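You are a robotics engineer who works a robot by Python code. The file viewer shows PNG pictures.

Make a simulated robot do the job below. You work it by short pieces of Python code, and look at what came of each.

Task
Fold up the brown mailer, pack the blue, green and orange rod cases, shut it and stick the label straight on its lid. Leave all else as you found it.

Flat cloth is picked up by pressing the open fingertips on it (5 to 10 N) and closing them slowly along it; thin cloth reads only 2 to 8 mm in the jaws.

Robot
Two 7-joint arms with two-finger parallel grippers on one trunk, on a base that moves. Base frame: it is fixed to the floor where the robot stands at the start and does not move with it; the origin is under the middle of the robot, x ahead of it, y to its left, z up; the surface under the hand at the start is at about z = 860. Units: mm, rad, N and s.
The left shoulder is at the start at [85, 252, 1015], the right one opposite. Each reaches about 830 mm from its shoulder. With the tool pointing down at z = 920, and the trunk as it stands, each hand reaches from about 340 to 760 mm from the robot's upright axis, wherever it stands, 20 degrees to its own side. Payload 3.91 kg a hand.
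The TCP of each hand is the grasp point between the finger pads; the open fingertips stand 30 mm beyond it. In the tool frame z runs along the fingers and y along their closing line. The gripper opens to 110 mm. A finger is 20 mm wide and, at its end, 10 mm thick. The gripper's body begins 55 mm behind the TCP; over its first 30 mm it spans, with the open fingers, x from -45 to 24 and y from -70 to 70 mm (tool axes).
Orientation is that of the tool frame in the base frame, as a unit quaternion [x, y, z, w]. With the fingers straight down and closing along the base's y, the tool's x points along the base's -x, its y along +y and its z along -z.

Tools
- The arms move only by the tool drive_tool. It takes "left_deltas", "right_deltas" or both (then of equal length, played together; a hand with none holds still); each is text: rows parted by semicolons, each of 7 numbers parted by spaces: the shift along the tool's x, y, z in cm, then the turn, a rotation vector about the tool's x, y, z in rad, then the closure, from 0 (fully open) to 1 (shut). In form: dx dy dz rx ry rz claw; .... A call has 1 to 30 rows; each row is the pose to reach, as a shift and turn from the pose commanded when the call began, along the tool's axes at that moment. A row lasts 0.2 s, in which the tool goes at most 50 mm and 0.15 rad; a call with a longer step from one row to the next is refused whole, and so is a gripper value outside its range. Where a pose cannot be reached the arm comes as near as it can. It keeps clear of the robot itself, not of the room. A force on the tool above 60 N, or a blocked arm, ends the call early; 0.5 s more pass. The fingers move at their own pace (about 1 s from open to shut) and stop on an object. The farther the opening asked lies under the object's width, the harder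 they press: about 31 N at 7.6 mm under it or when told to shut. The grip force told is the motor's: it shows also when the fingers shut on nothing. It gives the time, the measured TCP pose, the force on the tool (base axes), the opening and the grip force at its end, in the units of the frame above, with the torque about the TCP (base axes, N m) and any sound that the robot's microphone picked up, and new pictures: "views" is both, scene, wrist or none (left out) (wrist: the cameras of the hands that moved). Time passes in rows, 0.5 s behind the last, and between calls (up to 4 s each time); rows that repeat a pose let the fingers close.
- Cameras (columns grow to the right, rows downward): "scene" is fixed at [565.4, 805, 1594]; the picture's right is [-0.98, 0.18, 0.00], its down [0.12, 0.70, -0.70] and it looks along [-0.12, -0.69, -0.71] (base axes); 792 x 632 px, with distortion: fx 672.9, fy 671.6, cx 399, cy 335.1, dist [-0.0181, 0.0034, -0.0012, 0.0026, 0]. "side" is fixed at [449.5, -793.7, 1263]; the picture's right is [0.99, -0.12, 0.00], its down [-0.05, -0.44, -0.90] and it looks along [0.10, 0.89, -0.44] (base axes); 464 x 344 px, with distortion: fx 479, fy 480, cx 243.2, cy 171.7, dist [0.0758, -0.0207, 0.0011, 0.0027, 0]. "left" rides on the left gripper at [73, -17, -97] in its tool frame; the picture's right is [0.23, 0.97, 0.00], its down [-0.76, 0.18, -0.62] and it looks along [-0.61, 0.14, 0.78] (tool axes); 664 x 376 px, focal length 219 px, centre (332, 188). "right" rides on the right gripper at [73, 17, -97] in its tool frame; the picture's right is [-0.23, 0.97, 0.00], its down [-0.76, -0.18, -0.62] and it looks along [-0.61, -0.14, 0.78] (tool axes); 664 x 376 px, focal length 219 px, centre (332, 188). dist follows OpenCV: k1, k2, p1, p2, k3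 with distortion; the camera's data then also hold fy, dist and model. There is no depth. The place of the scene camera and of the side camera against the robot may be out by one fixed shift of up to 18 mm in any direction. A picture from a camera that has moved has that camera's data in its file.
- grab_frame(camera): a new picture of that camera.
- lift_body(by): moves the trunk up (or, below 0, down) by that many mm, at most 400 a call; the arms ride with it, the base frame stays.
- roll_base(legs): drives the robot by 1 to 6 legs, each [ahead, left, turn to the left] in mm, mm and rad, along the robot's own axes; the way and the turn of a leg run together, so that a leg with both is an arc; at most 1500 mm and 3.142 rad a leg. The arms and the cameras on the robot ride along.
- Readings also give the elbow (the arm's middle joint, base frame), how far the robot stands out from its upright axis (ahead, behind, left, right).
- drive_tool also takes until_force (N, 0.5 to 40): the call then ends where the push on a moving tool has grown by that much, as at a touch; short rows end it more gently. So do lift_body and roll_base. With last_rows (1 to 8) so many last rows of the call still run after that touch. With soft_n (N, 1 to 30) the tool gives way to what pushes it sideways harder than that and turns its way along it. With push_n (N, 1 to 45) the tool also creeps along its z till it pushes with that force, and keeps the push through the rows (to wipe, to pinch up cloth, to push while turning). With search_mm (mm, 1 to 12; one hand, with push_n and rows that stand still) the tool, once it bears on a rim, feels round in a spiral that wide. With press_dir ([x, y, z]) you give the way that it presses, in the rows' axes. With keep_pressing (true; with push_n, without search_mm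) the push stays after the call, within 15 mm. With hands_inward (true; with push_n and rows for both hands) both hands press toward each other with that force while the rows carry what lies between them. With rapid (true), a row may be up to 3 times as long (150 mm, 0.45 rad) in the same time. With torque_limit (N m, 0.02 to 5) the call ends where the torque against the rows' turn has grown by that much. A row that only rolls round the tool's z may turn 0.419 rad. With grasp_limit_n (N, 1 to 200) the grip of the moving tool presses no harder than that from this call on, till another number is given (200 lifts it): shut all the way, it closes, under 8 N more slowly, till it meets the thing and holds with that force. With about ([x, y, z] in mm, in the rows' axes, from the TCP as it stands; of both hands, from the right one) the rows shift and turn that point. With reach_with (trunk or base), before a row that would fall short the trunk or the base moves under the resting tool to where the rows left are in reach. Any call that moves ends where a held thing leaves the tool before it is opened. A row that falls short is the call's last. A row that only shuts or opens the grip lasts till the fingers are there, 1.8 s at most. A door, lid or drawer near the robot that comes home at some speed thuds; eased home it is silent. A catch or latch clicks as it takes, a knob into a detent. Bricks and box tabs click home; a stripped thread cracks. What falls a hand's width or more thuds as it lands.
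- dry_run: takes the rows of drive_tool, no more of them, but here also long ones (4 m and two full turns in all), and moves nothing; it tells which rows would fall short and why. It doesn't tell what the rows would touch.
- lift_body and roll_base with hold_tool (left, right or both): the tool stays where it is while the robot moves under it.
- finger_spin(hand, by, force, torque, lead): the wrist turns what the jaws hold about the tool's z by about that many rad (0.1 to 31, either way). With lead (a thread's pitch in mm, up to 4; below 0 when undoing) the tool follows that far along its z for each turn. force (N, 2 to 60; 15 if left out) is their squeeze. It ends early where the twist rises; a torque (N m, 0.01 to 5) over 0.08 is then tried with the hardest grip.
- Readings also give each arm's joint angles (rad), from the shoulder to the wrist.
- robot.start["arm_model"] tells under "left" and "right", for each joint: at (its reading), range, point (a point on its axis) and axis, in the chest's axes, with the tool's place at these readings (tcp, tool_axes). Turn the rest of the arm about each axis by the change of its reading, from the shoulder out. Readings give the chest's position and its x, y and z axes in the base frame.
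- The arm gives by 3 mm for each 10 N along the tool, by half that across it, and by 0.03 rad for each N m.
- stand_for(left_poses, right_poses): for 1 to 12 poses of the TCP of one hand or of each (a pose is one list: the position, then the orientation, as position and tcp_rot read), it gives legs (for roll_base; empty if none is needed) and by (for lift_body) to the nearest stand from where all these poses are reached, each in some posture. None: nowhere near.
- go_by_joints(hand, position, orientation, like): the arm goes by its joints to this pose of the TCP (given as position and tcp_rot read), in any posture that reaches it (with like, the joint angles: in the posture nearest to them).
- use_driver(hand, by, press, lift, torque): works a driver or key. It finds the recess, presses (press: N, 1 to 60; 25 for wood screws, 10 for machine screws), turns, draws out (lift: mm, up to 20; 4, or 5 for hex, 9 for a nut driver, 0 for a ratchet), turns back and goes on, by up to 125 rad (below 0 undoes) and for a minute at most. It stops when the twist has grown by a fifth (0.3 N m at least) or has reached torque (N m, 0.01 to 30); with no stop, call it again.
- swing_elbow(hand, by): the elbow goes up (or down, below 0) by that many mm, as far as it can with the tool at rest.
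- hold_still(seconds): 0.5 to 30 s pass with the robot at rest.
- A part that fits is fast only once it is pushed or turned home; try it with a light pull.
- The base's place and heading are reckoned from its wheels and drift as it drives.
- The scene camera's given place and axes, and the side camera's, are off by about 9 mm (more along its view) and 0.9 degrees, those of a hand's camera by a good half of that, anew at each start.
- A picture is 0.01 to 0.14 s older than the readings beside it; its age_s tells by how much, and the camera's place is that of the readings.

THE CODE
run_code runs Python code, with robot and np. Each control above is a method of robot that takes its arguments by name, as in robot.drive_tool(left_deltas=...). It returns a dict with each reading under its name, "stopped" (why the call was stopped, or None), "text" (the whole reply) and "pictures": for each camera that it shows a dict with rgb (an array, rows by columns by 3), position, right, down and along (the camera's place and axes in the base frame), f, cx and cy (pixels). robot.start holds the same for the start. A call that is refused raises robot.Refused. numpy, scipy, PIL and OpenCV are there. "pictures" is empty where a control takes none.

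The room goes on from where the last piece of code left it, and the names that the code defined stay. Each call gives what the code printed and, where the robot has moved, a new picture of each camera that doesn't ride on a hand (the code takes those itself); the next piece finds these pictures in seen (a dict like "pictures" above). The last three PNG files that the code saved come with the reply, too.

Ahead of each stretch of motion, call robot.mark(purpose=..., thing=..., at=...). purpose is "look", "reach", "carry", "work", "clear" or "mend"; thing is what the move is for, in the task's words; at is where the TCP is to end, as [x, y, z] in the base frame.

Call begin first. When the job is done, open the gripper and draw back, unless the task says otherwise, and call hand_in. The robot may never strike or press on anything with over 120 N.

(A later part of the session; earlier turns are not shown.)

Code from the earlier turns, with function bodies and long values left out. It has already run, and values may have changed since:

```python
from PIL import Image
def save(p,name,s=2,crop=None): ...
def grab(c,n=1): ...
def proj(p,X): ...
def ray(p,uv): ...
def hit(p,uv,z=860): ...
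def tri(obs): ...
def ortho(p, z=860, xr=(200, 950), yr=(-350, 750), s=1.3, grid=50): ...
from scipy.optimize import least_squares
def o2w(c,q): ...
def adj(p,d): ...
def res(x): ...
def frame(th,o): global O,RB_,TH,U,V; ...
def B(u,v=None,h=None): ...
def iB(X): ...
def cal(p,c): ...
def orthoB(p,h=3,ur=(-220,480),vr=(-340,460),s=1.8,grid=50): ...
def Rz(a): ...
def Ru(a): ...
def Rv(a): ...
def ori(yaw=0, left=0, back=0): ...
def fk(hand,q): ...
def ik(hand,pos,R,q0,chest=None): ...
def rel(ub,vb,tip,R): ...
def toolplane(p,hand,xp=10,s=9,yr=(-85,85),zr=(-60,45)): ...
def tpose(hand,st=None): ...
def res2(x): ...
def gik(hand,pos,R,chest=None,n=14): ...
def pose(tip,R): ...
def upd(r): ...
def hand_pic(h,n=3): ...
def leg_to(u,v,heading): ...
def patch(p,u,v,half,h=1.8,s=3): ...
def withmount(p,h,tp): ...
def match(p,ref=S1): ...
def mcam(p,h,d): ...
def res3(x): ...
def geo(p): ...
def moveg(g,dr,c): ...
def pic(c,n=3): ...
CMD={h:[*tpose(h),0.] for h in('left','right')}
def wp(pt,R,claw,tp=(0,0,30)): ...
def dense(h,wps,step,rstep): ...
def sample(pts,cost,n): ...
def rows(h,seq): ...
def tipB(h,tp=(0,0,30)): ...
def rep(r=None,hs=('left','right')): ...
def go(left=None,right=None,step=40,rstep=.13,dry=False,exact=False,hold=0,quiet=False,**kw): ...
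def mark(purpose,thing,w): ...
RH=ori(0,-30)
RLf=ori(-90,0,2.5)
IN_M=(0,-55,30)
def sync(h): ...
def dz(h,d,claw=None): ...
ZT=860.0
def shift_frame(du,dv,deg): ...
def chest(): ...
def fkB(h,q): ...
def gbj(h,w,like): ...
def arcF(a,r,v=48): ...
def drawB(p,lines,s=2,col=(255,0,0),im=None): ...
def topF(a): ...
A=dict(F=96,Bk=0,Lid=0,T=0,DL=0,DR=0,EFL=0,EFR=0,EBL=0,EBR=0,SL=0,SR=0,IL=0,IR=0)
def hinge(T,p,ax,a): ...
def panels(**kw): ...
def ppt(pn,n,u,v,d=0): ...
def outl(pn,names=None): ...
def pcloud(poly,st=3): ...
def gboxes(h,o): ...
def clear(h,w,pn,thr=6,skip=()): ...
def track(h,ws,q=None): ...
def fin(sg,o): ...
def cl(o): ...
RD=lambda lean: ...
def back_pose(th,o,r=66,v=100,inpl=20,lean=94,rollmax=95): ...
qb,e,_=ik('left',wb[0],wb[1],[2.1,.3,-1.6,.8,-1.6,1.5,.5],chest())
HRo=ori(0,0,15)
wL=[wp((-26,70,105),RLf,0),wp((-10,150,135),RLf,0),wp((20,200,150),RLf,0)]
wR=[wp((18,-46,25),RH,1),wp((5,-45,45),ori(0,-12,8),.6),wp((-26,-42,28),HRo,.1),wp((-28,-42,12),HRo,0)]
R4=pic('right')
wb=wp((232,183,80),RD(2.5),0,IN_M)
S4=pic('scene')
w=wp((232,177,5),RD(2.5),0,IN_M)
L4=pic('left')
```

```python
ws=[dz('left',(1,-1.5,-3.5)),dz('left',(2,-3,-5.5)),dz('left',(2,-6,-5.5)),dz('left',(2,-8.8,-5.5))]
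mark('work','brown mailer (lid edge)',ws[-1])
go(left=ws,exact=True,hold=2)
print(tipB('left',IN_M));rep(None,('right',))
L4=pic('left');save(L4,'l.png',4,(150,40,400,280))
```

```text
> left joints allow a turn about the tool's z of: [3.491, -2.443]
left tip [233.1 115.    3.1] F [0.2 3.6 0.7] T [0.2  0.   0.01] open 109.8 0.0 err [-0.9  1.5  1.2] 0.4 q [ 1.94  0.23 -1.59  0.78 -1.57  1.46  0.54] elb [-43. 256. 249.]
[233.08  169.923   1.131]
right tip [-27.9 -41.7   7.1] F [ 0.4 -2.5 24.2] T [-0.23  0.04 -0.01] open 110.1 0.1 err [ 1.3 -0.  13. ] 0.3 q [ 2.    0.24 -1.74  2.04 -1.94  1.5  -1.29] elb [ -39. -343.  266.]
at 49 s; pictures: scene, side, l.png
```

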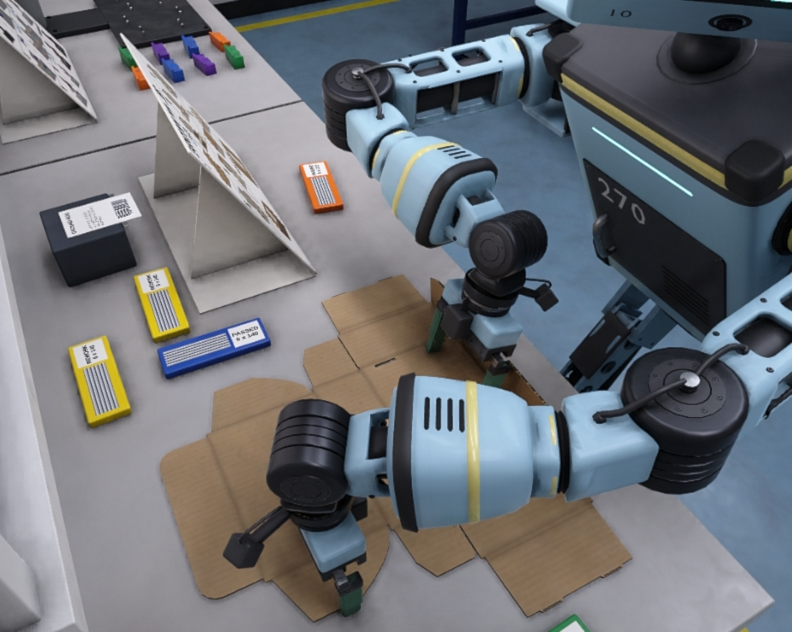

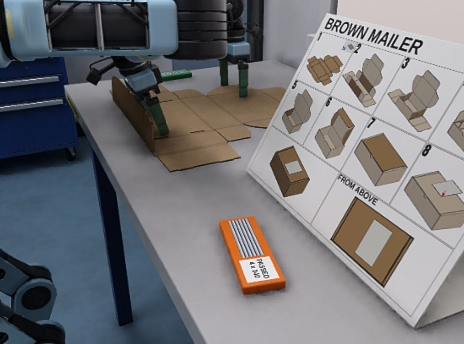

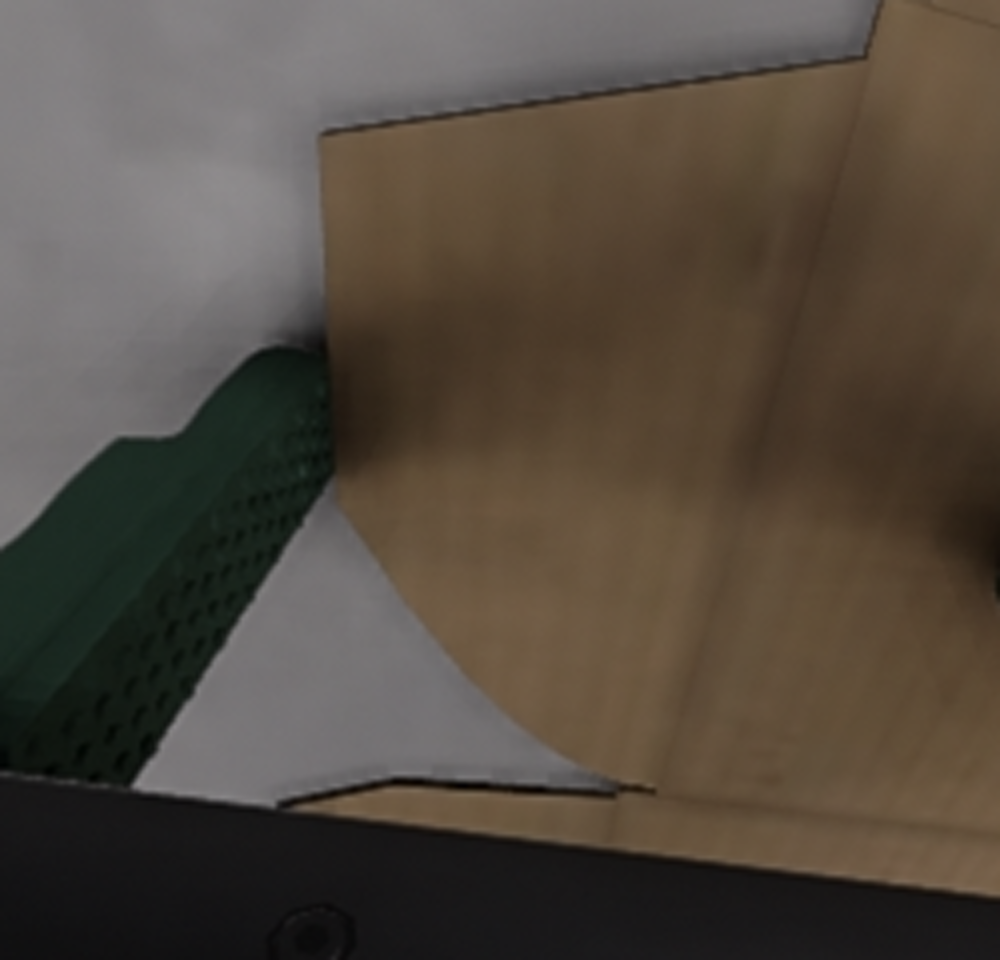

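```python
def cpt(h,tp):return iB(CMD[h][0]+CMD[h][1]@np.array(tp,float))
c0=cpt('left',IN_M);print(c0)
u0,v0=232,c0[1]-1.3
ws=[wp((c0[0],c0[1]-.3,c0[2]-1.6),RD(2.5),0,IN_M),wp((c0[0],v0,c0[2]-1.6),RD(2.5),0,IN_M)]
for h_,ln in((1,2.5),(4,4),(8,9),(13,15),(19,22),(24,29),(29,36),(32,43),(34,50)):
    ws.append(wp((u0,v0-(62-np.sqrt(62**2-h_**2))+(1 if h_>25 else 0),h_),RD(ln),0,IN_M))
mark('work','brown mailer (lid up)',ws[-1])
go(left=ws,exact=True,hold=1)
print(tipB('left',IN_M));rep(None,('right',))
L4=pic('left');save(L4,'l.png',2)
```

```text
[234.  168.2  -0.5]
  > left joints allow a turn about the tool's z of: [3.142, -2.967]
left tip [231.4 121.5  75.9] F [-0.5  0.1  0.7] T [ 0.    0.01 -0.01] open 109.8 0.0 err [-0.5 -0.9 -0.2] 0.1 q [ 1.78  0.48 -1.16  0.79 -1.08  1.41  0.19] elb [-71. 336. 214.]
[231.397 156.829  33.783]
right tip [-27.9 -41.9   7.1] F [ 1.8 -2.  25. ] T [-0.27  0.02 -0.15] open 110.1 0.1 err [ 1.2 -0.2 13. ] 0.6 q [ 2.    0.23 -1.74  2.04 -1.94  1.5  -1.29] elb [ -39. -343.  266.]
at 52 s; pictures: scene, side, l.png
```

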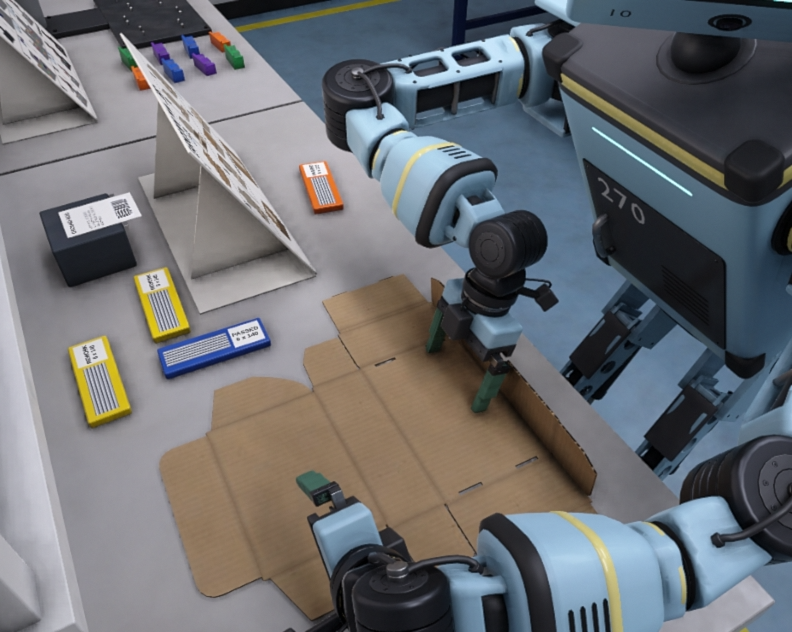

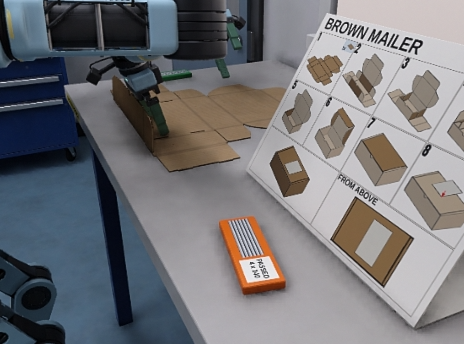

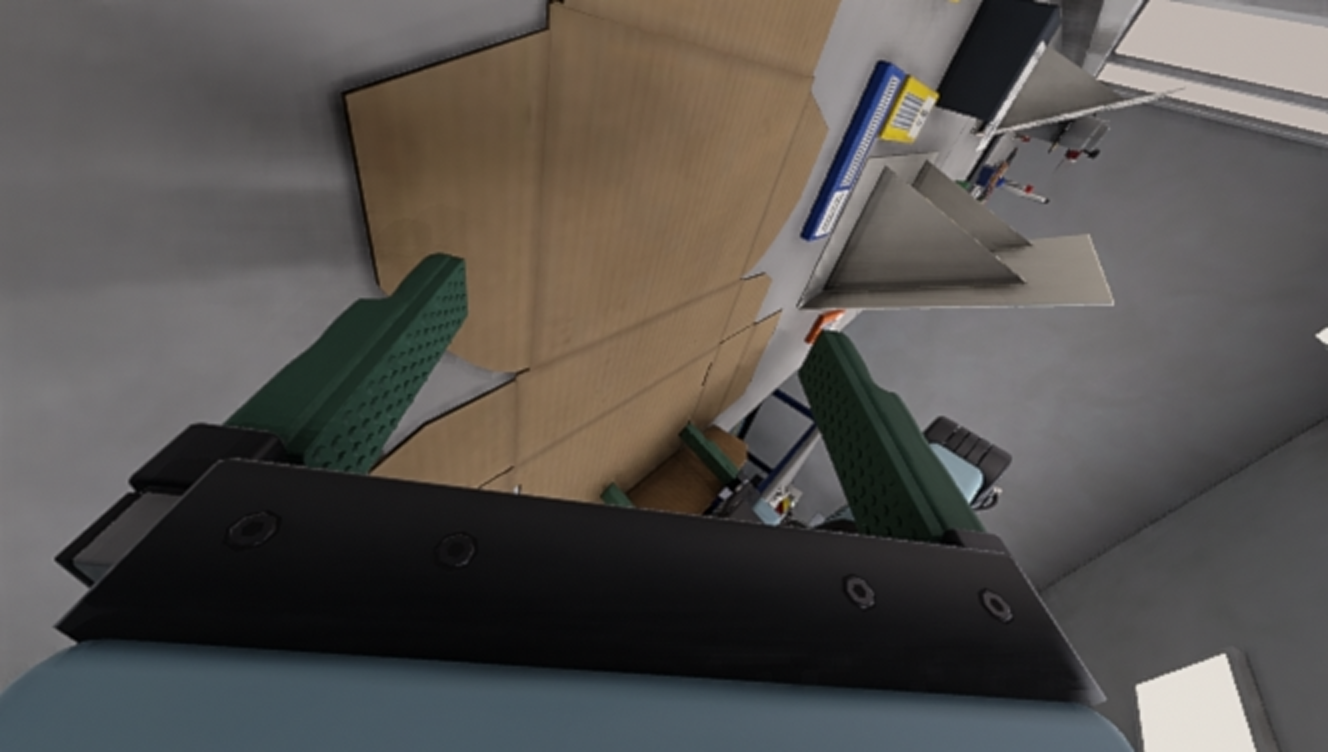

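```python
ws=[wp((234,170,25),RD(25),0,IN_M),wp((235,175,12),RD(2.5),0,IN_M),wp((235,175,5),RD(2.5),0,IN_M)]
mark('mend','brown mailer (lid edge)',ws[-1])
go(left=ws,right=[dz('right',(0,0,-4))],step=15);print(tipB('left',IN_M))
L4=pic('left');Image.fromarray(orthoB(L4,2.5,(130,330),(40,220),4.5,10)).save('a.png')
```

```text
> left joints allow a turn about the tool's z of: [3.491, -2.443]
  > right joints allow a turn about the tool's z of: [4.538, -1.745]
left tip [234.9 120.3   7.5] F [-0.7  0.2 -0.1] T [-0.02 -0.03 -0.03] open 109.8 0.1 err [-0.2  0.1  0.1] 0.2 q [ 1.95  0.24 -1.58  0.78 -1.57  1.47  0.53] elb [-42. 258. 252.]
right tip [-28.  -41.9   7. ] F [ 0.1 -5.5 35.2] T [-0.28  0.09 -0.16] open 110.1 0.0 err [ 1.2 -0.2 16.9] 0.7 q [ 2.    0.23 -1.74  2.04 -1.94  1.5  -1.29] elb [ -39. -340.  263.]
[234.752 175.226   5.283]
at 55 s; pictures: scene, side, a.png
```

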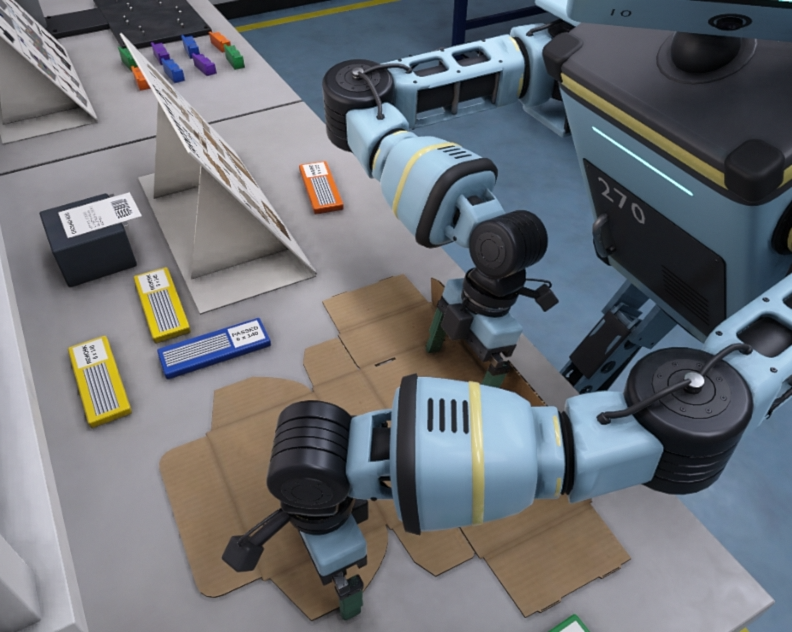

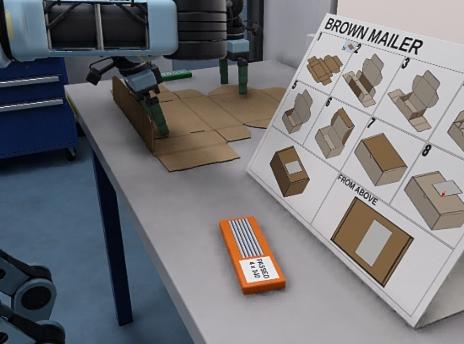

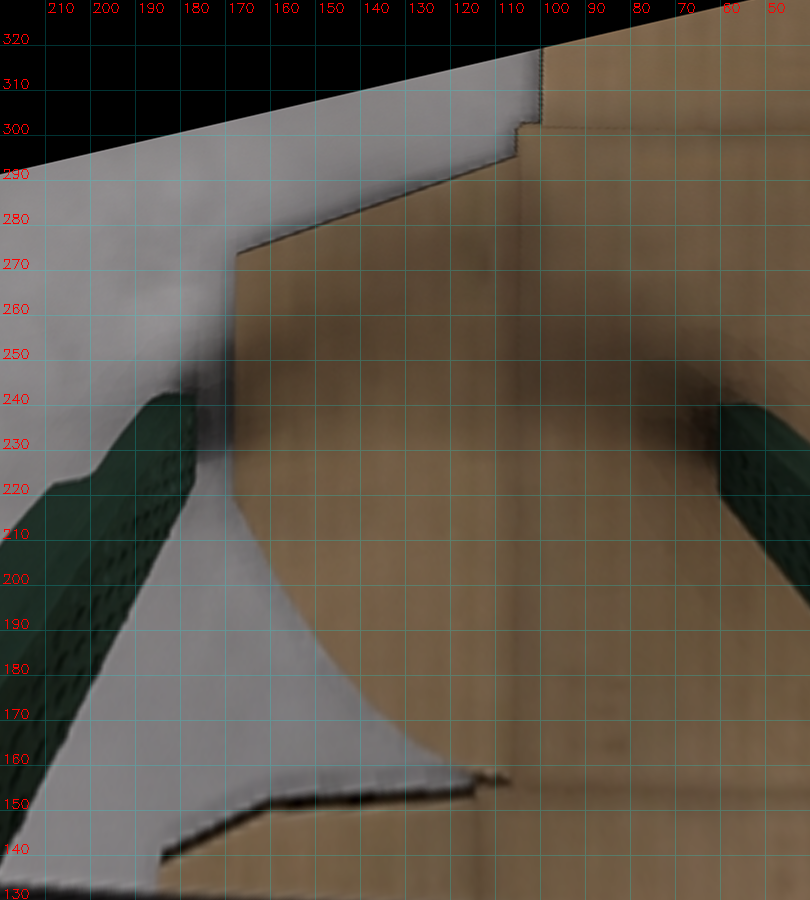

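```python
ws=[wp(p,RD(2.5),0,IN_M) for p in((235,173.5,1),(235,171.5,-2.3),(235,168,-2.3),(235,164.3,-2.3))]
mark('work','brown mailer (lid edge)',ws[-1])
go(left=ws,exact=True,hold=2)
print(tipB('left',IN_M));rep(None,('right',))
L4=pic('left');save(L4,'l.png',4,(150,40,400,280))
```

```text
> left joints allow a turn about the tool's z of: [3.491, -2.443]
left tip [235.  114.4   1.8] F [-0.5  6.8  4.3] T [0.36 0.07 0.04] open 109.8 0.2 err [0.1 4.5 1.7] 1.2 q [ 1.94  0.21 -1.59  0.74 -1.58  1.47  0.53] elb [-41. 250. 250.]
[234.784 169.431   0.489]
right tip [-28.  -41.9   7. ] F [-0.  -6.5 34.2] T [-0.3   0.04 -0.09] open 110.1 0.1 err [ 1.2 -0.2 16.9] 0.7 q [ 2.    0.23 -1.74  2.04 -1.94  1.5  -1.29] elb [ -38. -344.  262.]
at 56 s; pictures: scene, side, l.png
```

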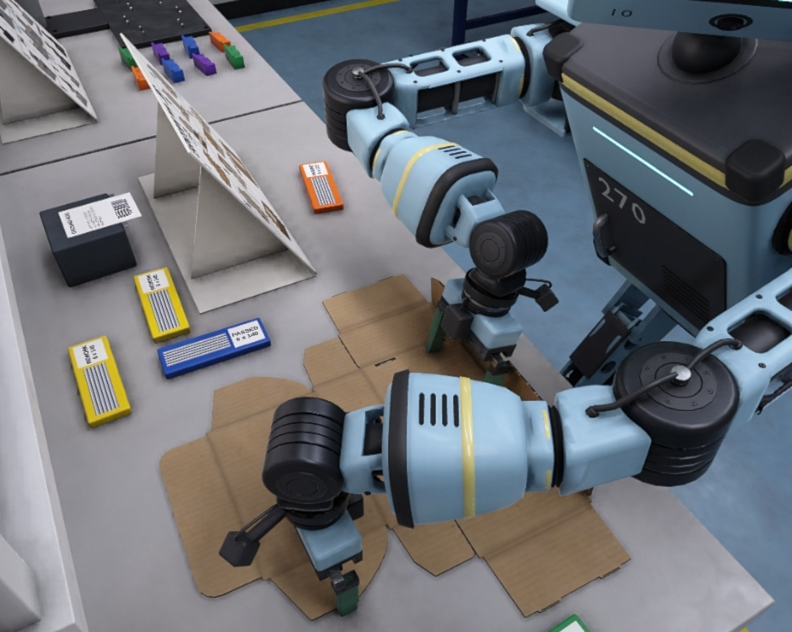

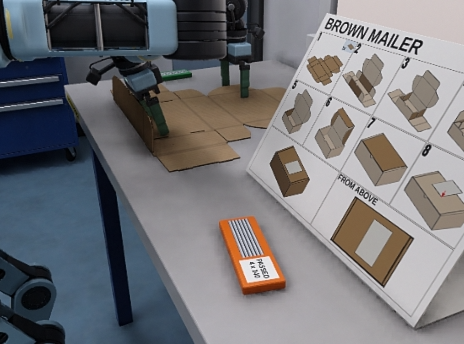

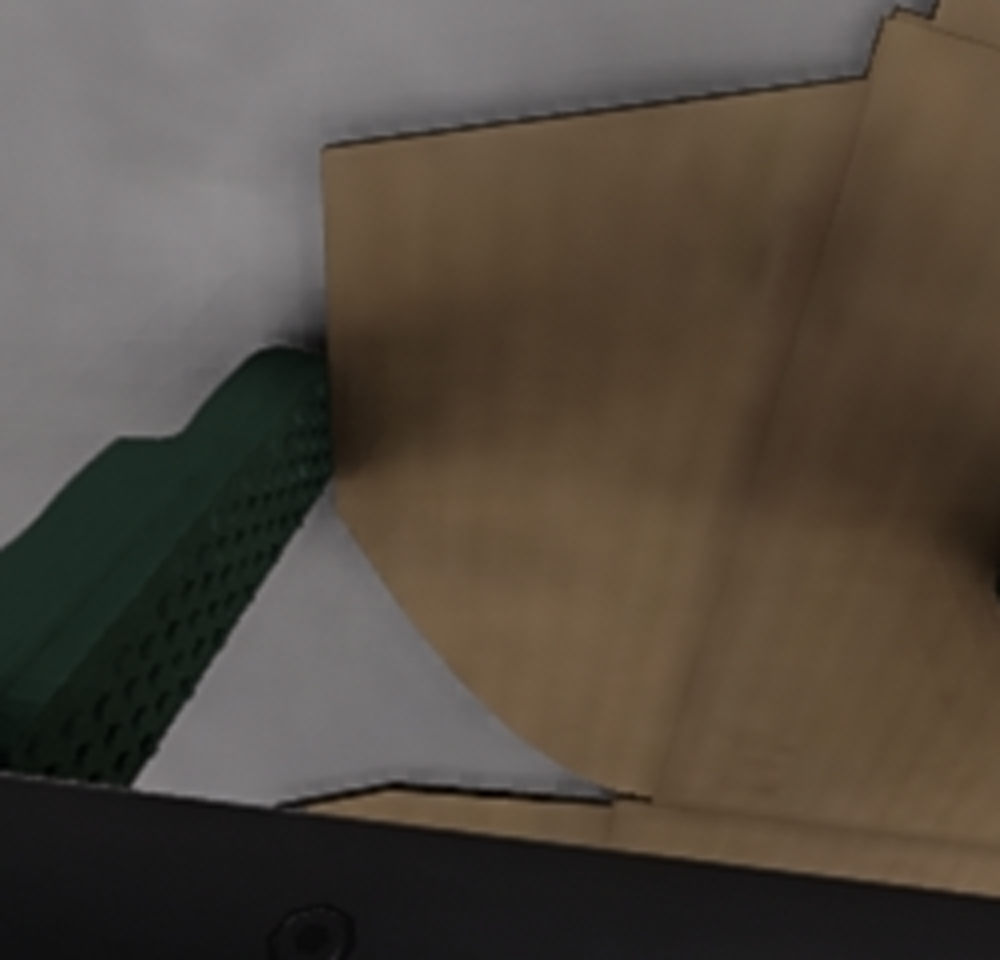

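```python
def tdir(h,d):return [float(a) for a in CMD[h][1].T@RB_@np.array(d,float)]
ws=[wp((235,163.5-(62-np.sqrt(62**2-max(h_,0)**2)),h_),RD(2.5),0,IN_M) for h_ in(-1,-.3,.5,2,4,7,10,13,16,19,22,25,28,28)]
mark('work','brown mailer (lid up)',ws[-1])
go(left=ws,exact=True,push_n=6,press_dir=tdir('left',(0,-1,0)))
print(tipB('left',IN_M));rep(None,('right',))
L4=pic('left');save(L4,'l.png',2)
```

```text
> left joints allow a turn about the tool's z of: [3.491, -2.443]
left tip [236.5 109.   30.2] F [1.1 4.1 0.2] T [ 0.13 -0.06 -0.07] open 109.8 0.0 err [0. 0. 0.] 0.0 q [ 1.98  0.21 -1.57  0.76 -1.57  1.51  0.55] elb [-43. 251. 263.]
[236.534 164.011  28.408]
right tip [-27.8 -41.9   7. ] F [-0.1 -6.6 34.5] T [-0.28  0.09 -0.24] open 110.1 0.1 err [ 1.4 -0.1 16.9] 0.7 q [ 2.    0.23 -1.74  2.04 -1.94  1.5  -1.28] elb [ -38. -344.  262.]
at 59 s; pictures: scene, side, l.png
```

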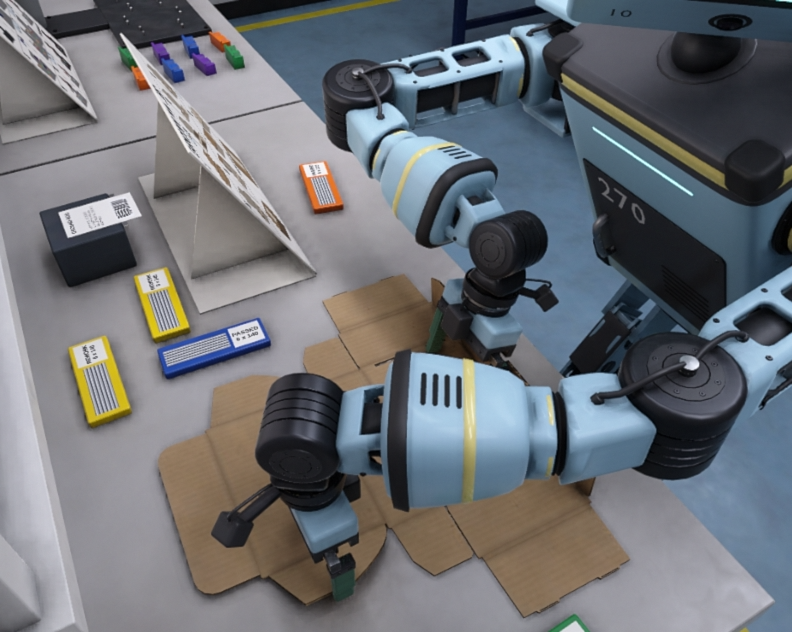

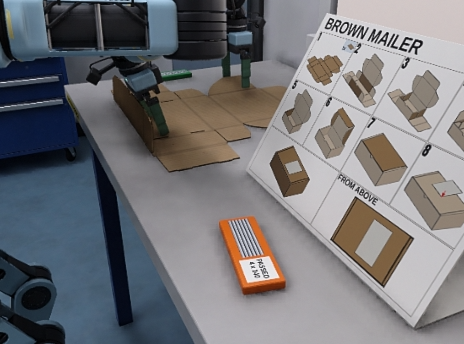

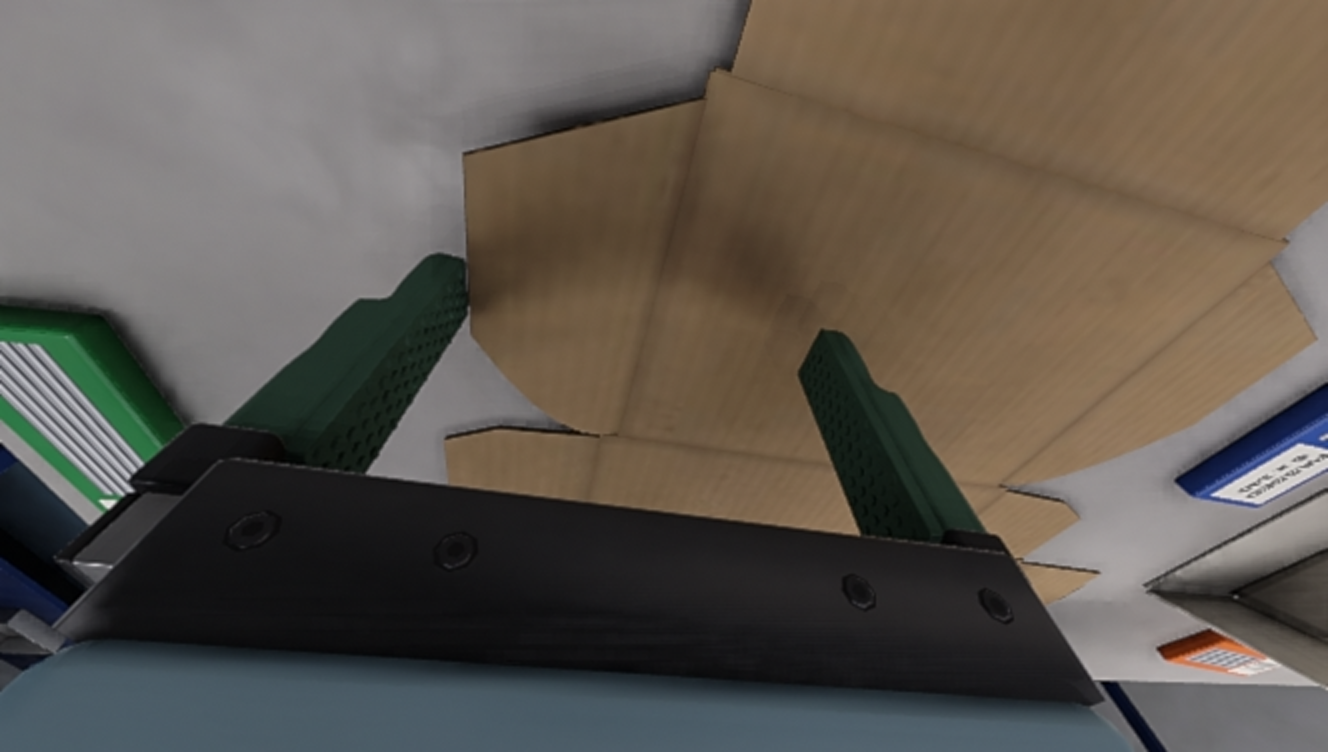

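```python
r=upd(robot.grab_frame(camera='left'));L5=pic('left',5)
def gam(p,g=.6):q=dict(p);q['rgb']=(255*(p['rgb']/255.)**g).astype(np.uint8);return q
save(gam(L5),'l.png',10,(190,100,290,190))
print(r['text'])
for uv in((232,77),(353,49),(236,167),(311,217),(355,35)):print([iB(hit(L5,uv,ZT+h_)).round(1) for h_ in(2.5,15,30)])
```

```text
taken
[array([266.3, 171. ,   2.5]), array([269.9, 167.1,  15. ]), array([274.2, 162.6,  30. ])]
[array([296. , 103.5,   2.5]), array([297.1, 105.4,  15. ]), array([298.4, 107.7,  30. ])]
[array([200.1, 171.4,   2.5]), array([209.3, 167.5,  15. ]), array([220.4, 162.9,  30. ])]
[array([154.5, 104.3,   2.5]), array([167.6, 106.1,  15. ]), array([183.3, 108.3,  30. ])]
[array([302.6, 104.3,   2.5]), array([303.2, 106.1,  15. ]), array([303.8, 108.3,  30. ])]
at 59 s; pictures: l.png
```

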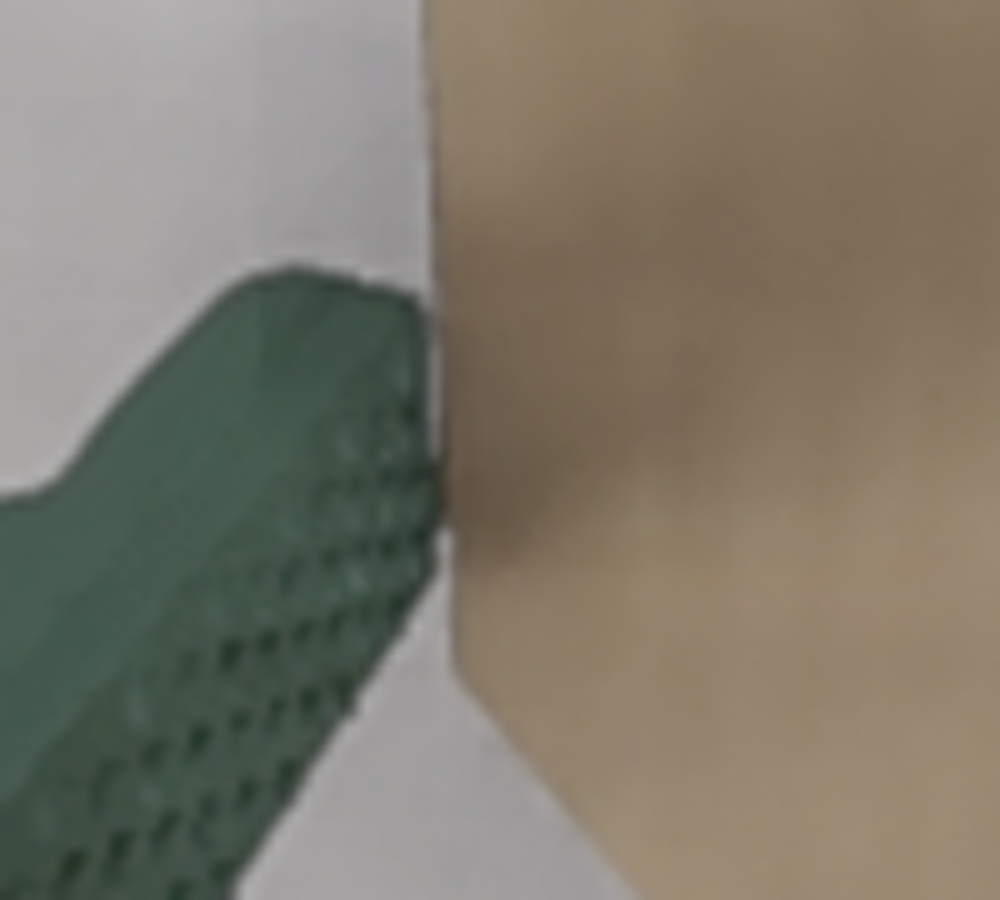

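```python
def arcD(a,r,u=236.5):a=np.radians(a);return (u,104+r*np.cos(a),1.5+r*np.sin(a))
Rn=RB_.T@CMD['left'][1]
ws=[wp((236.5,161,28.5),Rn,0,IN_M)]+[wp(arcD(a,r),Rn,0,IN_M) for a,r in((29,61.3),(35,60.7),(42,60.3),(49,60),(56,59.5),(63,59),(70,58))]
mark('work','brown mailer (lid flap up)',ws[-1])
go(left=ws,exact=True,hold=1)
print(tipB('left',IN_M));rep(None,('right',))
L4=pic('left');save(gam(L4,.8),'l.png',2)
```

```text
> left joints allow a turn about the tool's z of: [3.491, -2.443]
left tip [235.8  66.1  58.3] F [-0.2  2.   0.4] T [ 0.06 -0.02  0.03] open 109.8 0.0 err [-0.6 -2.7  0.5] 0.3 q [ 2.02  0.11 -1.56  0.68 -1.56  1.55  0.57] elb [-36. 215. 279.]
[235.78  121.052  56.313]
right tip [-27.6 -42.    7. ] F [-2.2 -5.6 33.3] T [-0.24  0.13 -0.34] open 110.1 0.1 err [ 1.6 -0.2 16.9] 0.9 q [ 2.    0.23 -1.74  2.04 -1.94  1.5  -1.28] elb [ -39. -340.  261.]
at 61 s; pictures: scene, side, l.png
```

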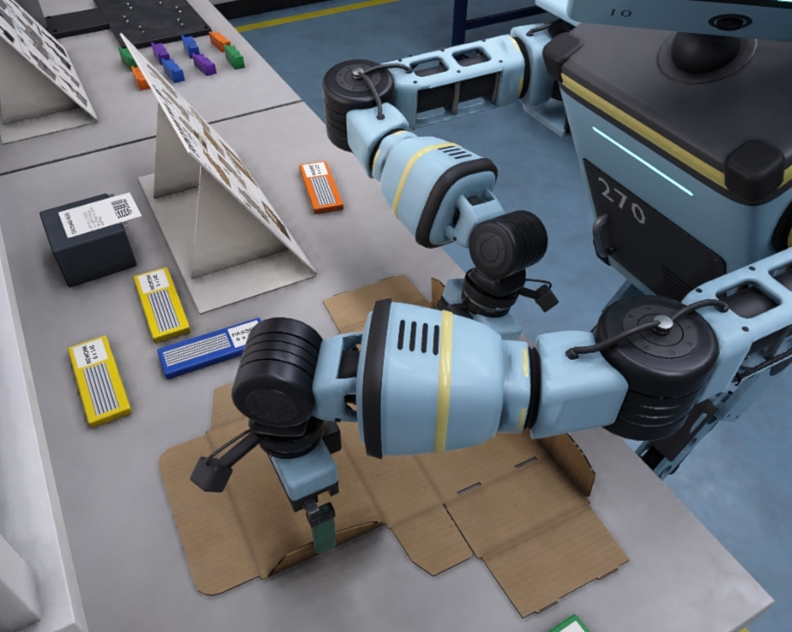

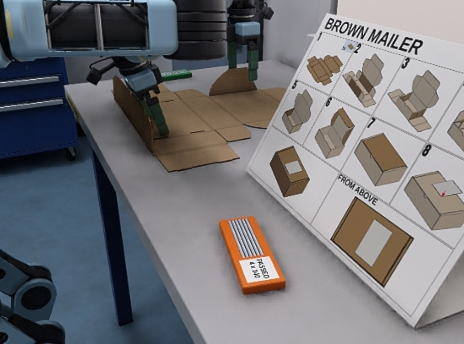

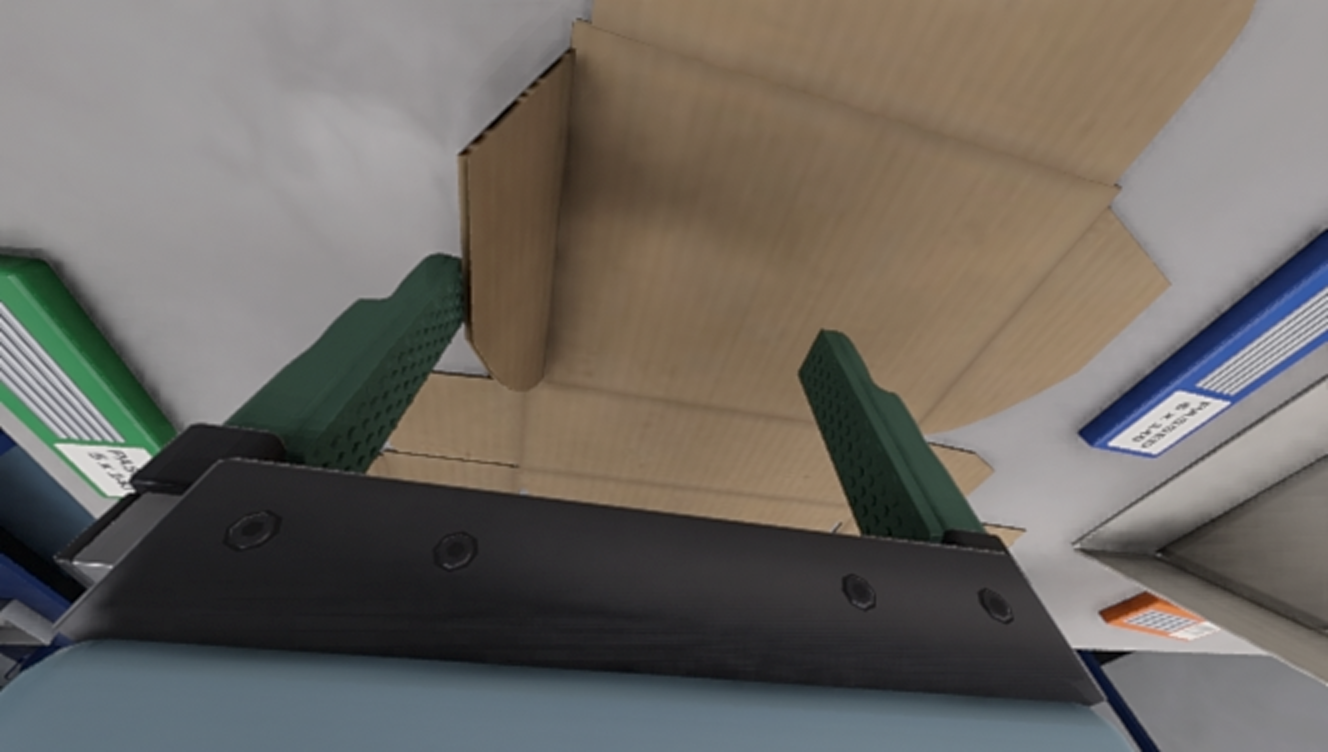

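```python
from scipy.ndimage import map_coordinates
def brown(p):
    a=p['rgb'].astype(np.float32);return (a[...,0]-a[...,2])/(a.sum(-1)+30)
EDG=[('IL',(-71,271),(71,271)),('IL',(-74,200),(-71,271)),('IL',(74,200),(71,271)),('IR',(-71,-271),(71,-271)),('IR',(-74,-200),(-71,-271)),('IR',(74,-200),(71,-271)),
 ('T',(367,-80),(367,80)),('T',(305,104),(345,104)),('T',(305,-104),(345,-104)),('DR',(218,-172),(268,-172)),('DR',(270,-172),(293,-110)),('EBL',(84,190),(130,190)),('EBR',(84,-190),(130,-190))]
def fit_pose(pics,edges=EDG,rng_=9,apply=True):
    pn=panels();rowsA=[];b=[]
    for p in pics:
        Bn=brown(p);Hh,Ww=Bn.shape
        for n,a,c in edges:
            a=np.array(a,float);c=np.array(c,float);t=(c-a)/np.linalg.norm(c-a);nr=np.array([t[1],-t[0]])
            if nr@((a+c)/2-pn[n][1].mean(0))<0:nr=-nr
            for s_ in np.arange(6,np.linalg.norm(c-a)-5,6):
                q=a+s_*t;ds=np.arange(-rng_,rng_+.1,.25)
                uv=proj(p,np.array([B(*(q+d*nr),1.5) for d in ds]))
                if uv.min()<1 or uv[:,0].max()>Ww-2 or uv[:,1].max()>Hh-2:continue
                f=map_coordinates(Bn,[uv[:,1],uv[:,0]],order=1);hi=f[:6].mean();lo=f[-6:].mean()
                if hi<.09 or abs(lo)>.045 or p['rgb'][int(uv[-1,1]),int(uv[-1,0])].sum()<250:continue
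                k=np.where(f<(hi+lo)/2)[0][0];rowsA.append([nr[0],nr[1],-nr[0]*q[1]+nr[1]*q[0],1]);b.append(ds[k])
    Am=np.array(rowsA);b=np.array(b);s=least_squares(lambda x:np.r_[Am@x-b,x[3]*2],np.zeros(4),loss='cauchy',f_scale=.7)
    print('n',len(b),'du,dv,deg,grow',s.x[:2].round(1),round(np.degrees(s.x[2]),2),s.x[3].round(1),'med',np.median(np.abs(s.fun)).round(2))
    if apply:shift_frame(s.x[0],s.x[1],np.degrees(s.x[2]))
S4=pic('scene');fit_pose([S4],apply=False);fit_pose([S4,L4],rng_=12);fit_pose([S4,L4],rng_=6)
A['DL']=72
Image.fromarray(drawB(L4,outl(panels()))).save('l.png');Image.fromarray(drawB(S4,outl(panels()))).save('s.png')
print(tipB('left',IN_M))
```

```text
n 136 du,dv,deg,grow [ 2.6 -1.3] -0.89 -0.4 med 0.69
n 170 du,dv,deg,grow [ 2.7 -1.6] -0.93 -0.2 med 0.87
n 175 du,dv,deg,grow [-0. -0.] -0.01 -0.2 med 0.82
[230.988 126.515  56.313]
at 61 s; pictures: l.png, s.png
```

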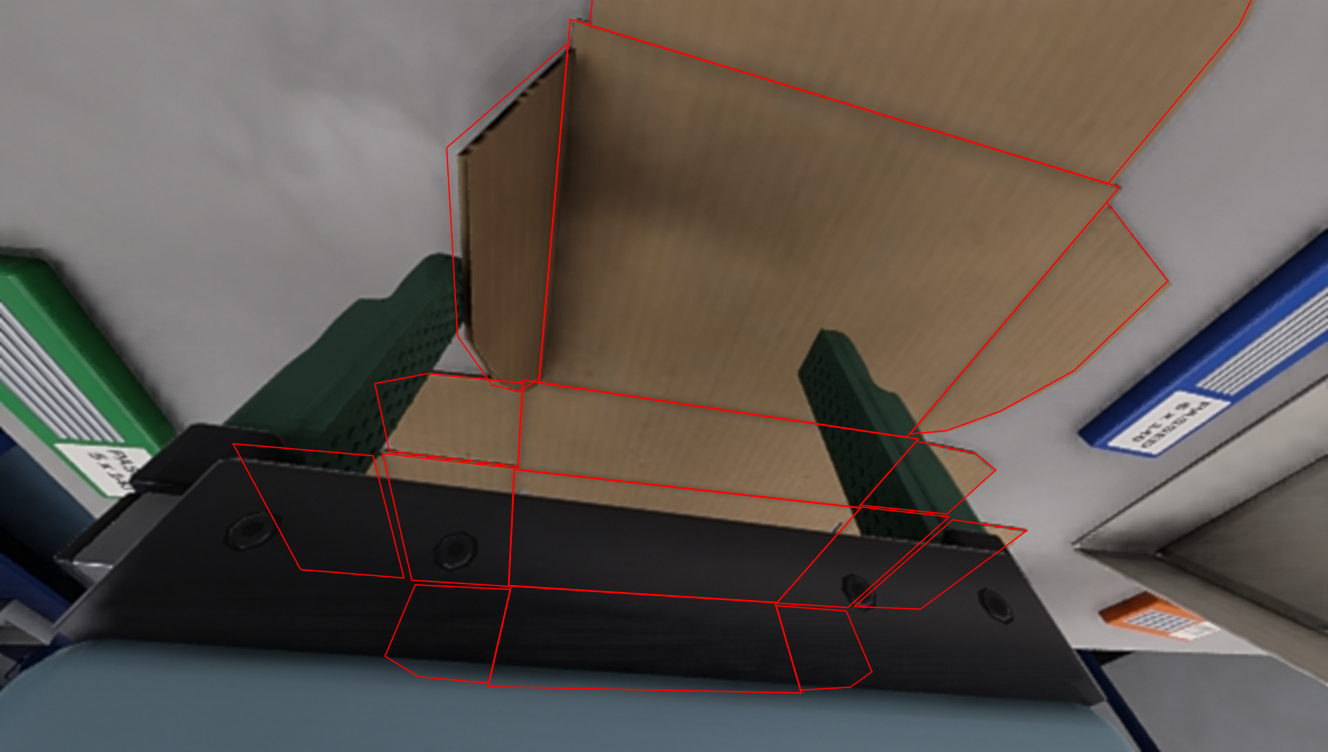

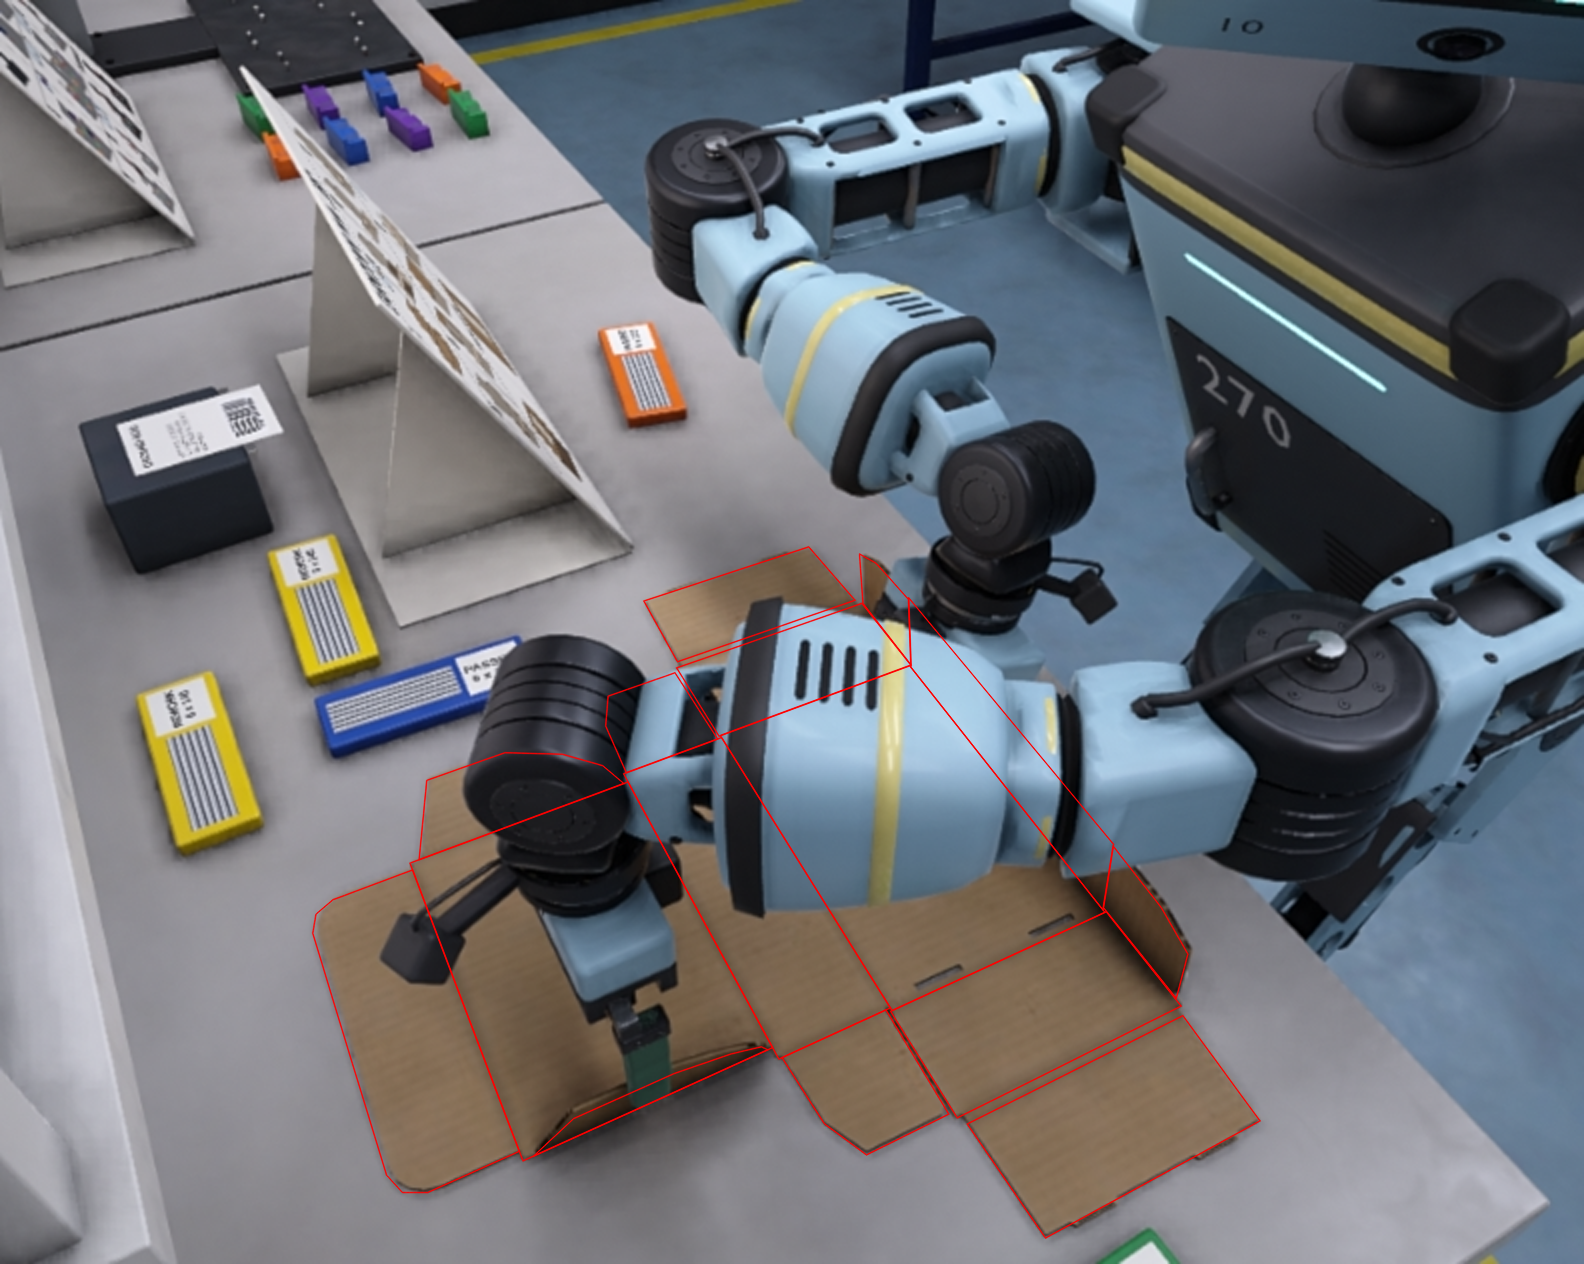

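```python
def flapw(n,u,v,R0,o,d=0,tp=None,**kw):
    pn=panels(**kw);M=pn[n][0];return wp(ppt(pn,n,u,v,d),M[:3,:3]@R0,cl(o) if o else 1,tp or (0,0,30))
RG=Rz(-6)@RD(90)
def lidw(th,lam,ph,o=0):return flapw('DL',208,136,RG,o,Bk=th,Lid=lam,DL=ph)
app=[flapw('DL',225,163,RD(80),95,-1.5,fin(-1,95),DL=70),flapw('DL',215,155,Rz(-3)@RD(85),65,-2.5,fin(-1,65),DL=60),flapw('DL',209,145,RG,35,-3.5,fin(-1,35),DL=52),flapw('DL',208,136,RG,12,0,DL=48),lidw(0,0,48)]
path=[(8,4,47),(20,8,45),(35,8,43),(50,5,40),(65,0,38),(78,-12,36),(92,-30,36),(108,-48,36),(123,-65,36),(137,-80,36),(120,-65,34),(105,-50,32),(92,-35,30)]
allw=app+[lidw(*a) for a in path]
for w,a,t in zip(allw,[(0,0,70),(0,0,60),(0,0,52),(0,0,48),(0,0,48)]+path,track('left',allw)):
    print(a,iB(w[0]).round(),t,clear('left',w,panels(Bk=a[0],Lid=a[1],DL=a[2]),skip=('DL',)))
go(left=allw,step=15,dry=True)
```

```text
(0, 0, 70) [225.  88.  88.] (array([ 2.  ,  0.24, -1.51,  0.82, -1.48,  1.49,  0.55]), np.float64(0.0), array([-52., 258., 272.])) []
(0, 0, 60) [216. 118.  80.] (array([ 1.91,  0.37, -1.39,  0.85, -1.33,  1.46,  0.41]), np.float64(0.0), array([-64., 303., 248.])) []
(0, 0, 52) [212. 139.  61.] (array([ 1.82,  0.4 , -1.28,  0.73, -1.18,  1.49,  0.21]), np.float64(0.0), array([-71., 312., 222.])) []
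(0, 0, 48) [211. 147.  42.] (array([ 1.77,  0.4 , -1.25,  0.68, -1.14,  1.49,  0.13]), np.float64(0.0), array([-74., 313., 209.])) []
(0, 0, 48) [211. 147.  42.] (array([ 1.77,  0.4 , -1.26,  0.68, -1.14,  1.49,  0.13]), np.float64(0.0), array([-74., 313., 209.])) []
(8, 4, 47) [201. 148.  64.] (array([ 1.72,  0.59, -1.21,  1.06, -1.2 ,  1.29,  0.18]), np.float64(0.0), array([-103.,  370.,  202.])) []
(20, 8, 45) [181. 149.  90.] (array([ 1.62,  0.76, -1.11,  1.41, -1.31,  1.07,  0.17]), np.float64(0.0), array([-142.,  416.,  191.])) []
(35, 8, 43) [155. 151. 113.] (array([ 1.5 ,  0.88, -0.99,  1.67, -1.41,  0.88,  0.12]), np.float64(0.0), array([-180.,  447.,  178.])) []
(50, 5, 40) [129. 153. 128.] (array([ 1.36,  0.97, -0.88,  1.83, -1.43,  0.74, -0.  ]), np.float64(0.0), array([-213.,  466.,  167.])) []
(65, 0, 38) [102. 154. 138.] (array([ 1.22,  1.04, -0.79,  1.96, -1.43,  0.6 , -0.13]), np.float64(0.0), array([-243.,  481.,  161.])) []
(78, -12, 36) [ 86. 155. 143.] (array([ 1.17,  1.07, -0.75,  2.  , -1.37,  0.6 , -0.2 ]), np.float64(0.0), array([-255.,  486.,  162.])) []
(92, -30, 36) [ 74. 155. 144.] (array([ 1.17,  1.1 , -0.74,  2.04, -1.38,  0.64, -0.11]), np.float64(0.0), array([-260.,  491.,  167.])) []
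(108, -48, 36) [ 56. 155. 141.] (array([ 1.13,  1.13, -0.72,  2.09, -1.39,  0.63, -0.06]), np.float64(0.0), array([-271.,  496.,  170.])) []
(123, -65, 36) [ 41. 155. 132.] (array([ 1.08,  1.16, -0.7 ,  2.13, -1.4 ,  0.63, -0.03]), np.float64(0.0), array([-281.,  501.,  172.])) []
(137, -80, 36) [ 29. 155. 121.] (array([ 1.03,  1.18, -0.69,  2.16, -1.4 ,  0.61, -0.03]), np.float64(0.0), array([-291.,  504.,  172.])) []
(120, -65, 34) [ 50. 156. 133.] (array([ 1.11,  1.12, -0.7 ,  2.07, -1.31,  0.7 , -0.08]), np.float64(0.0), array([-271.,  495.,  167.])) []
(105, -50, 32) [ 69. 157. 139.] (array([ 1.17,  1.07, -0.72,  1.98, -1.23,  0.75, -0.15]), np.float64(0.0), array([-255.,  487.,  163.])) []
(92, -35, 30) [ 84. 158. 141.] (array([ 1.2 ,  1.04, -0.73,  1.91, -1.16,  0.77, -0.27]), np.float64(0.0), array([-245.,  480.,  158.])) []
27 rows every row is in reach
at 61 s; pictures: scene, side
```

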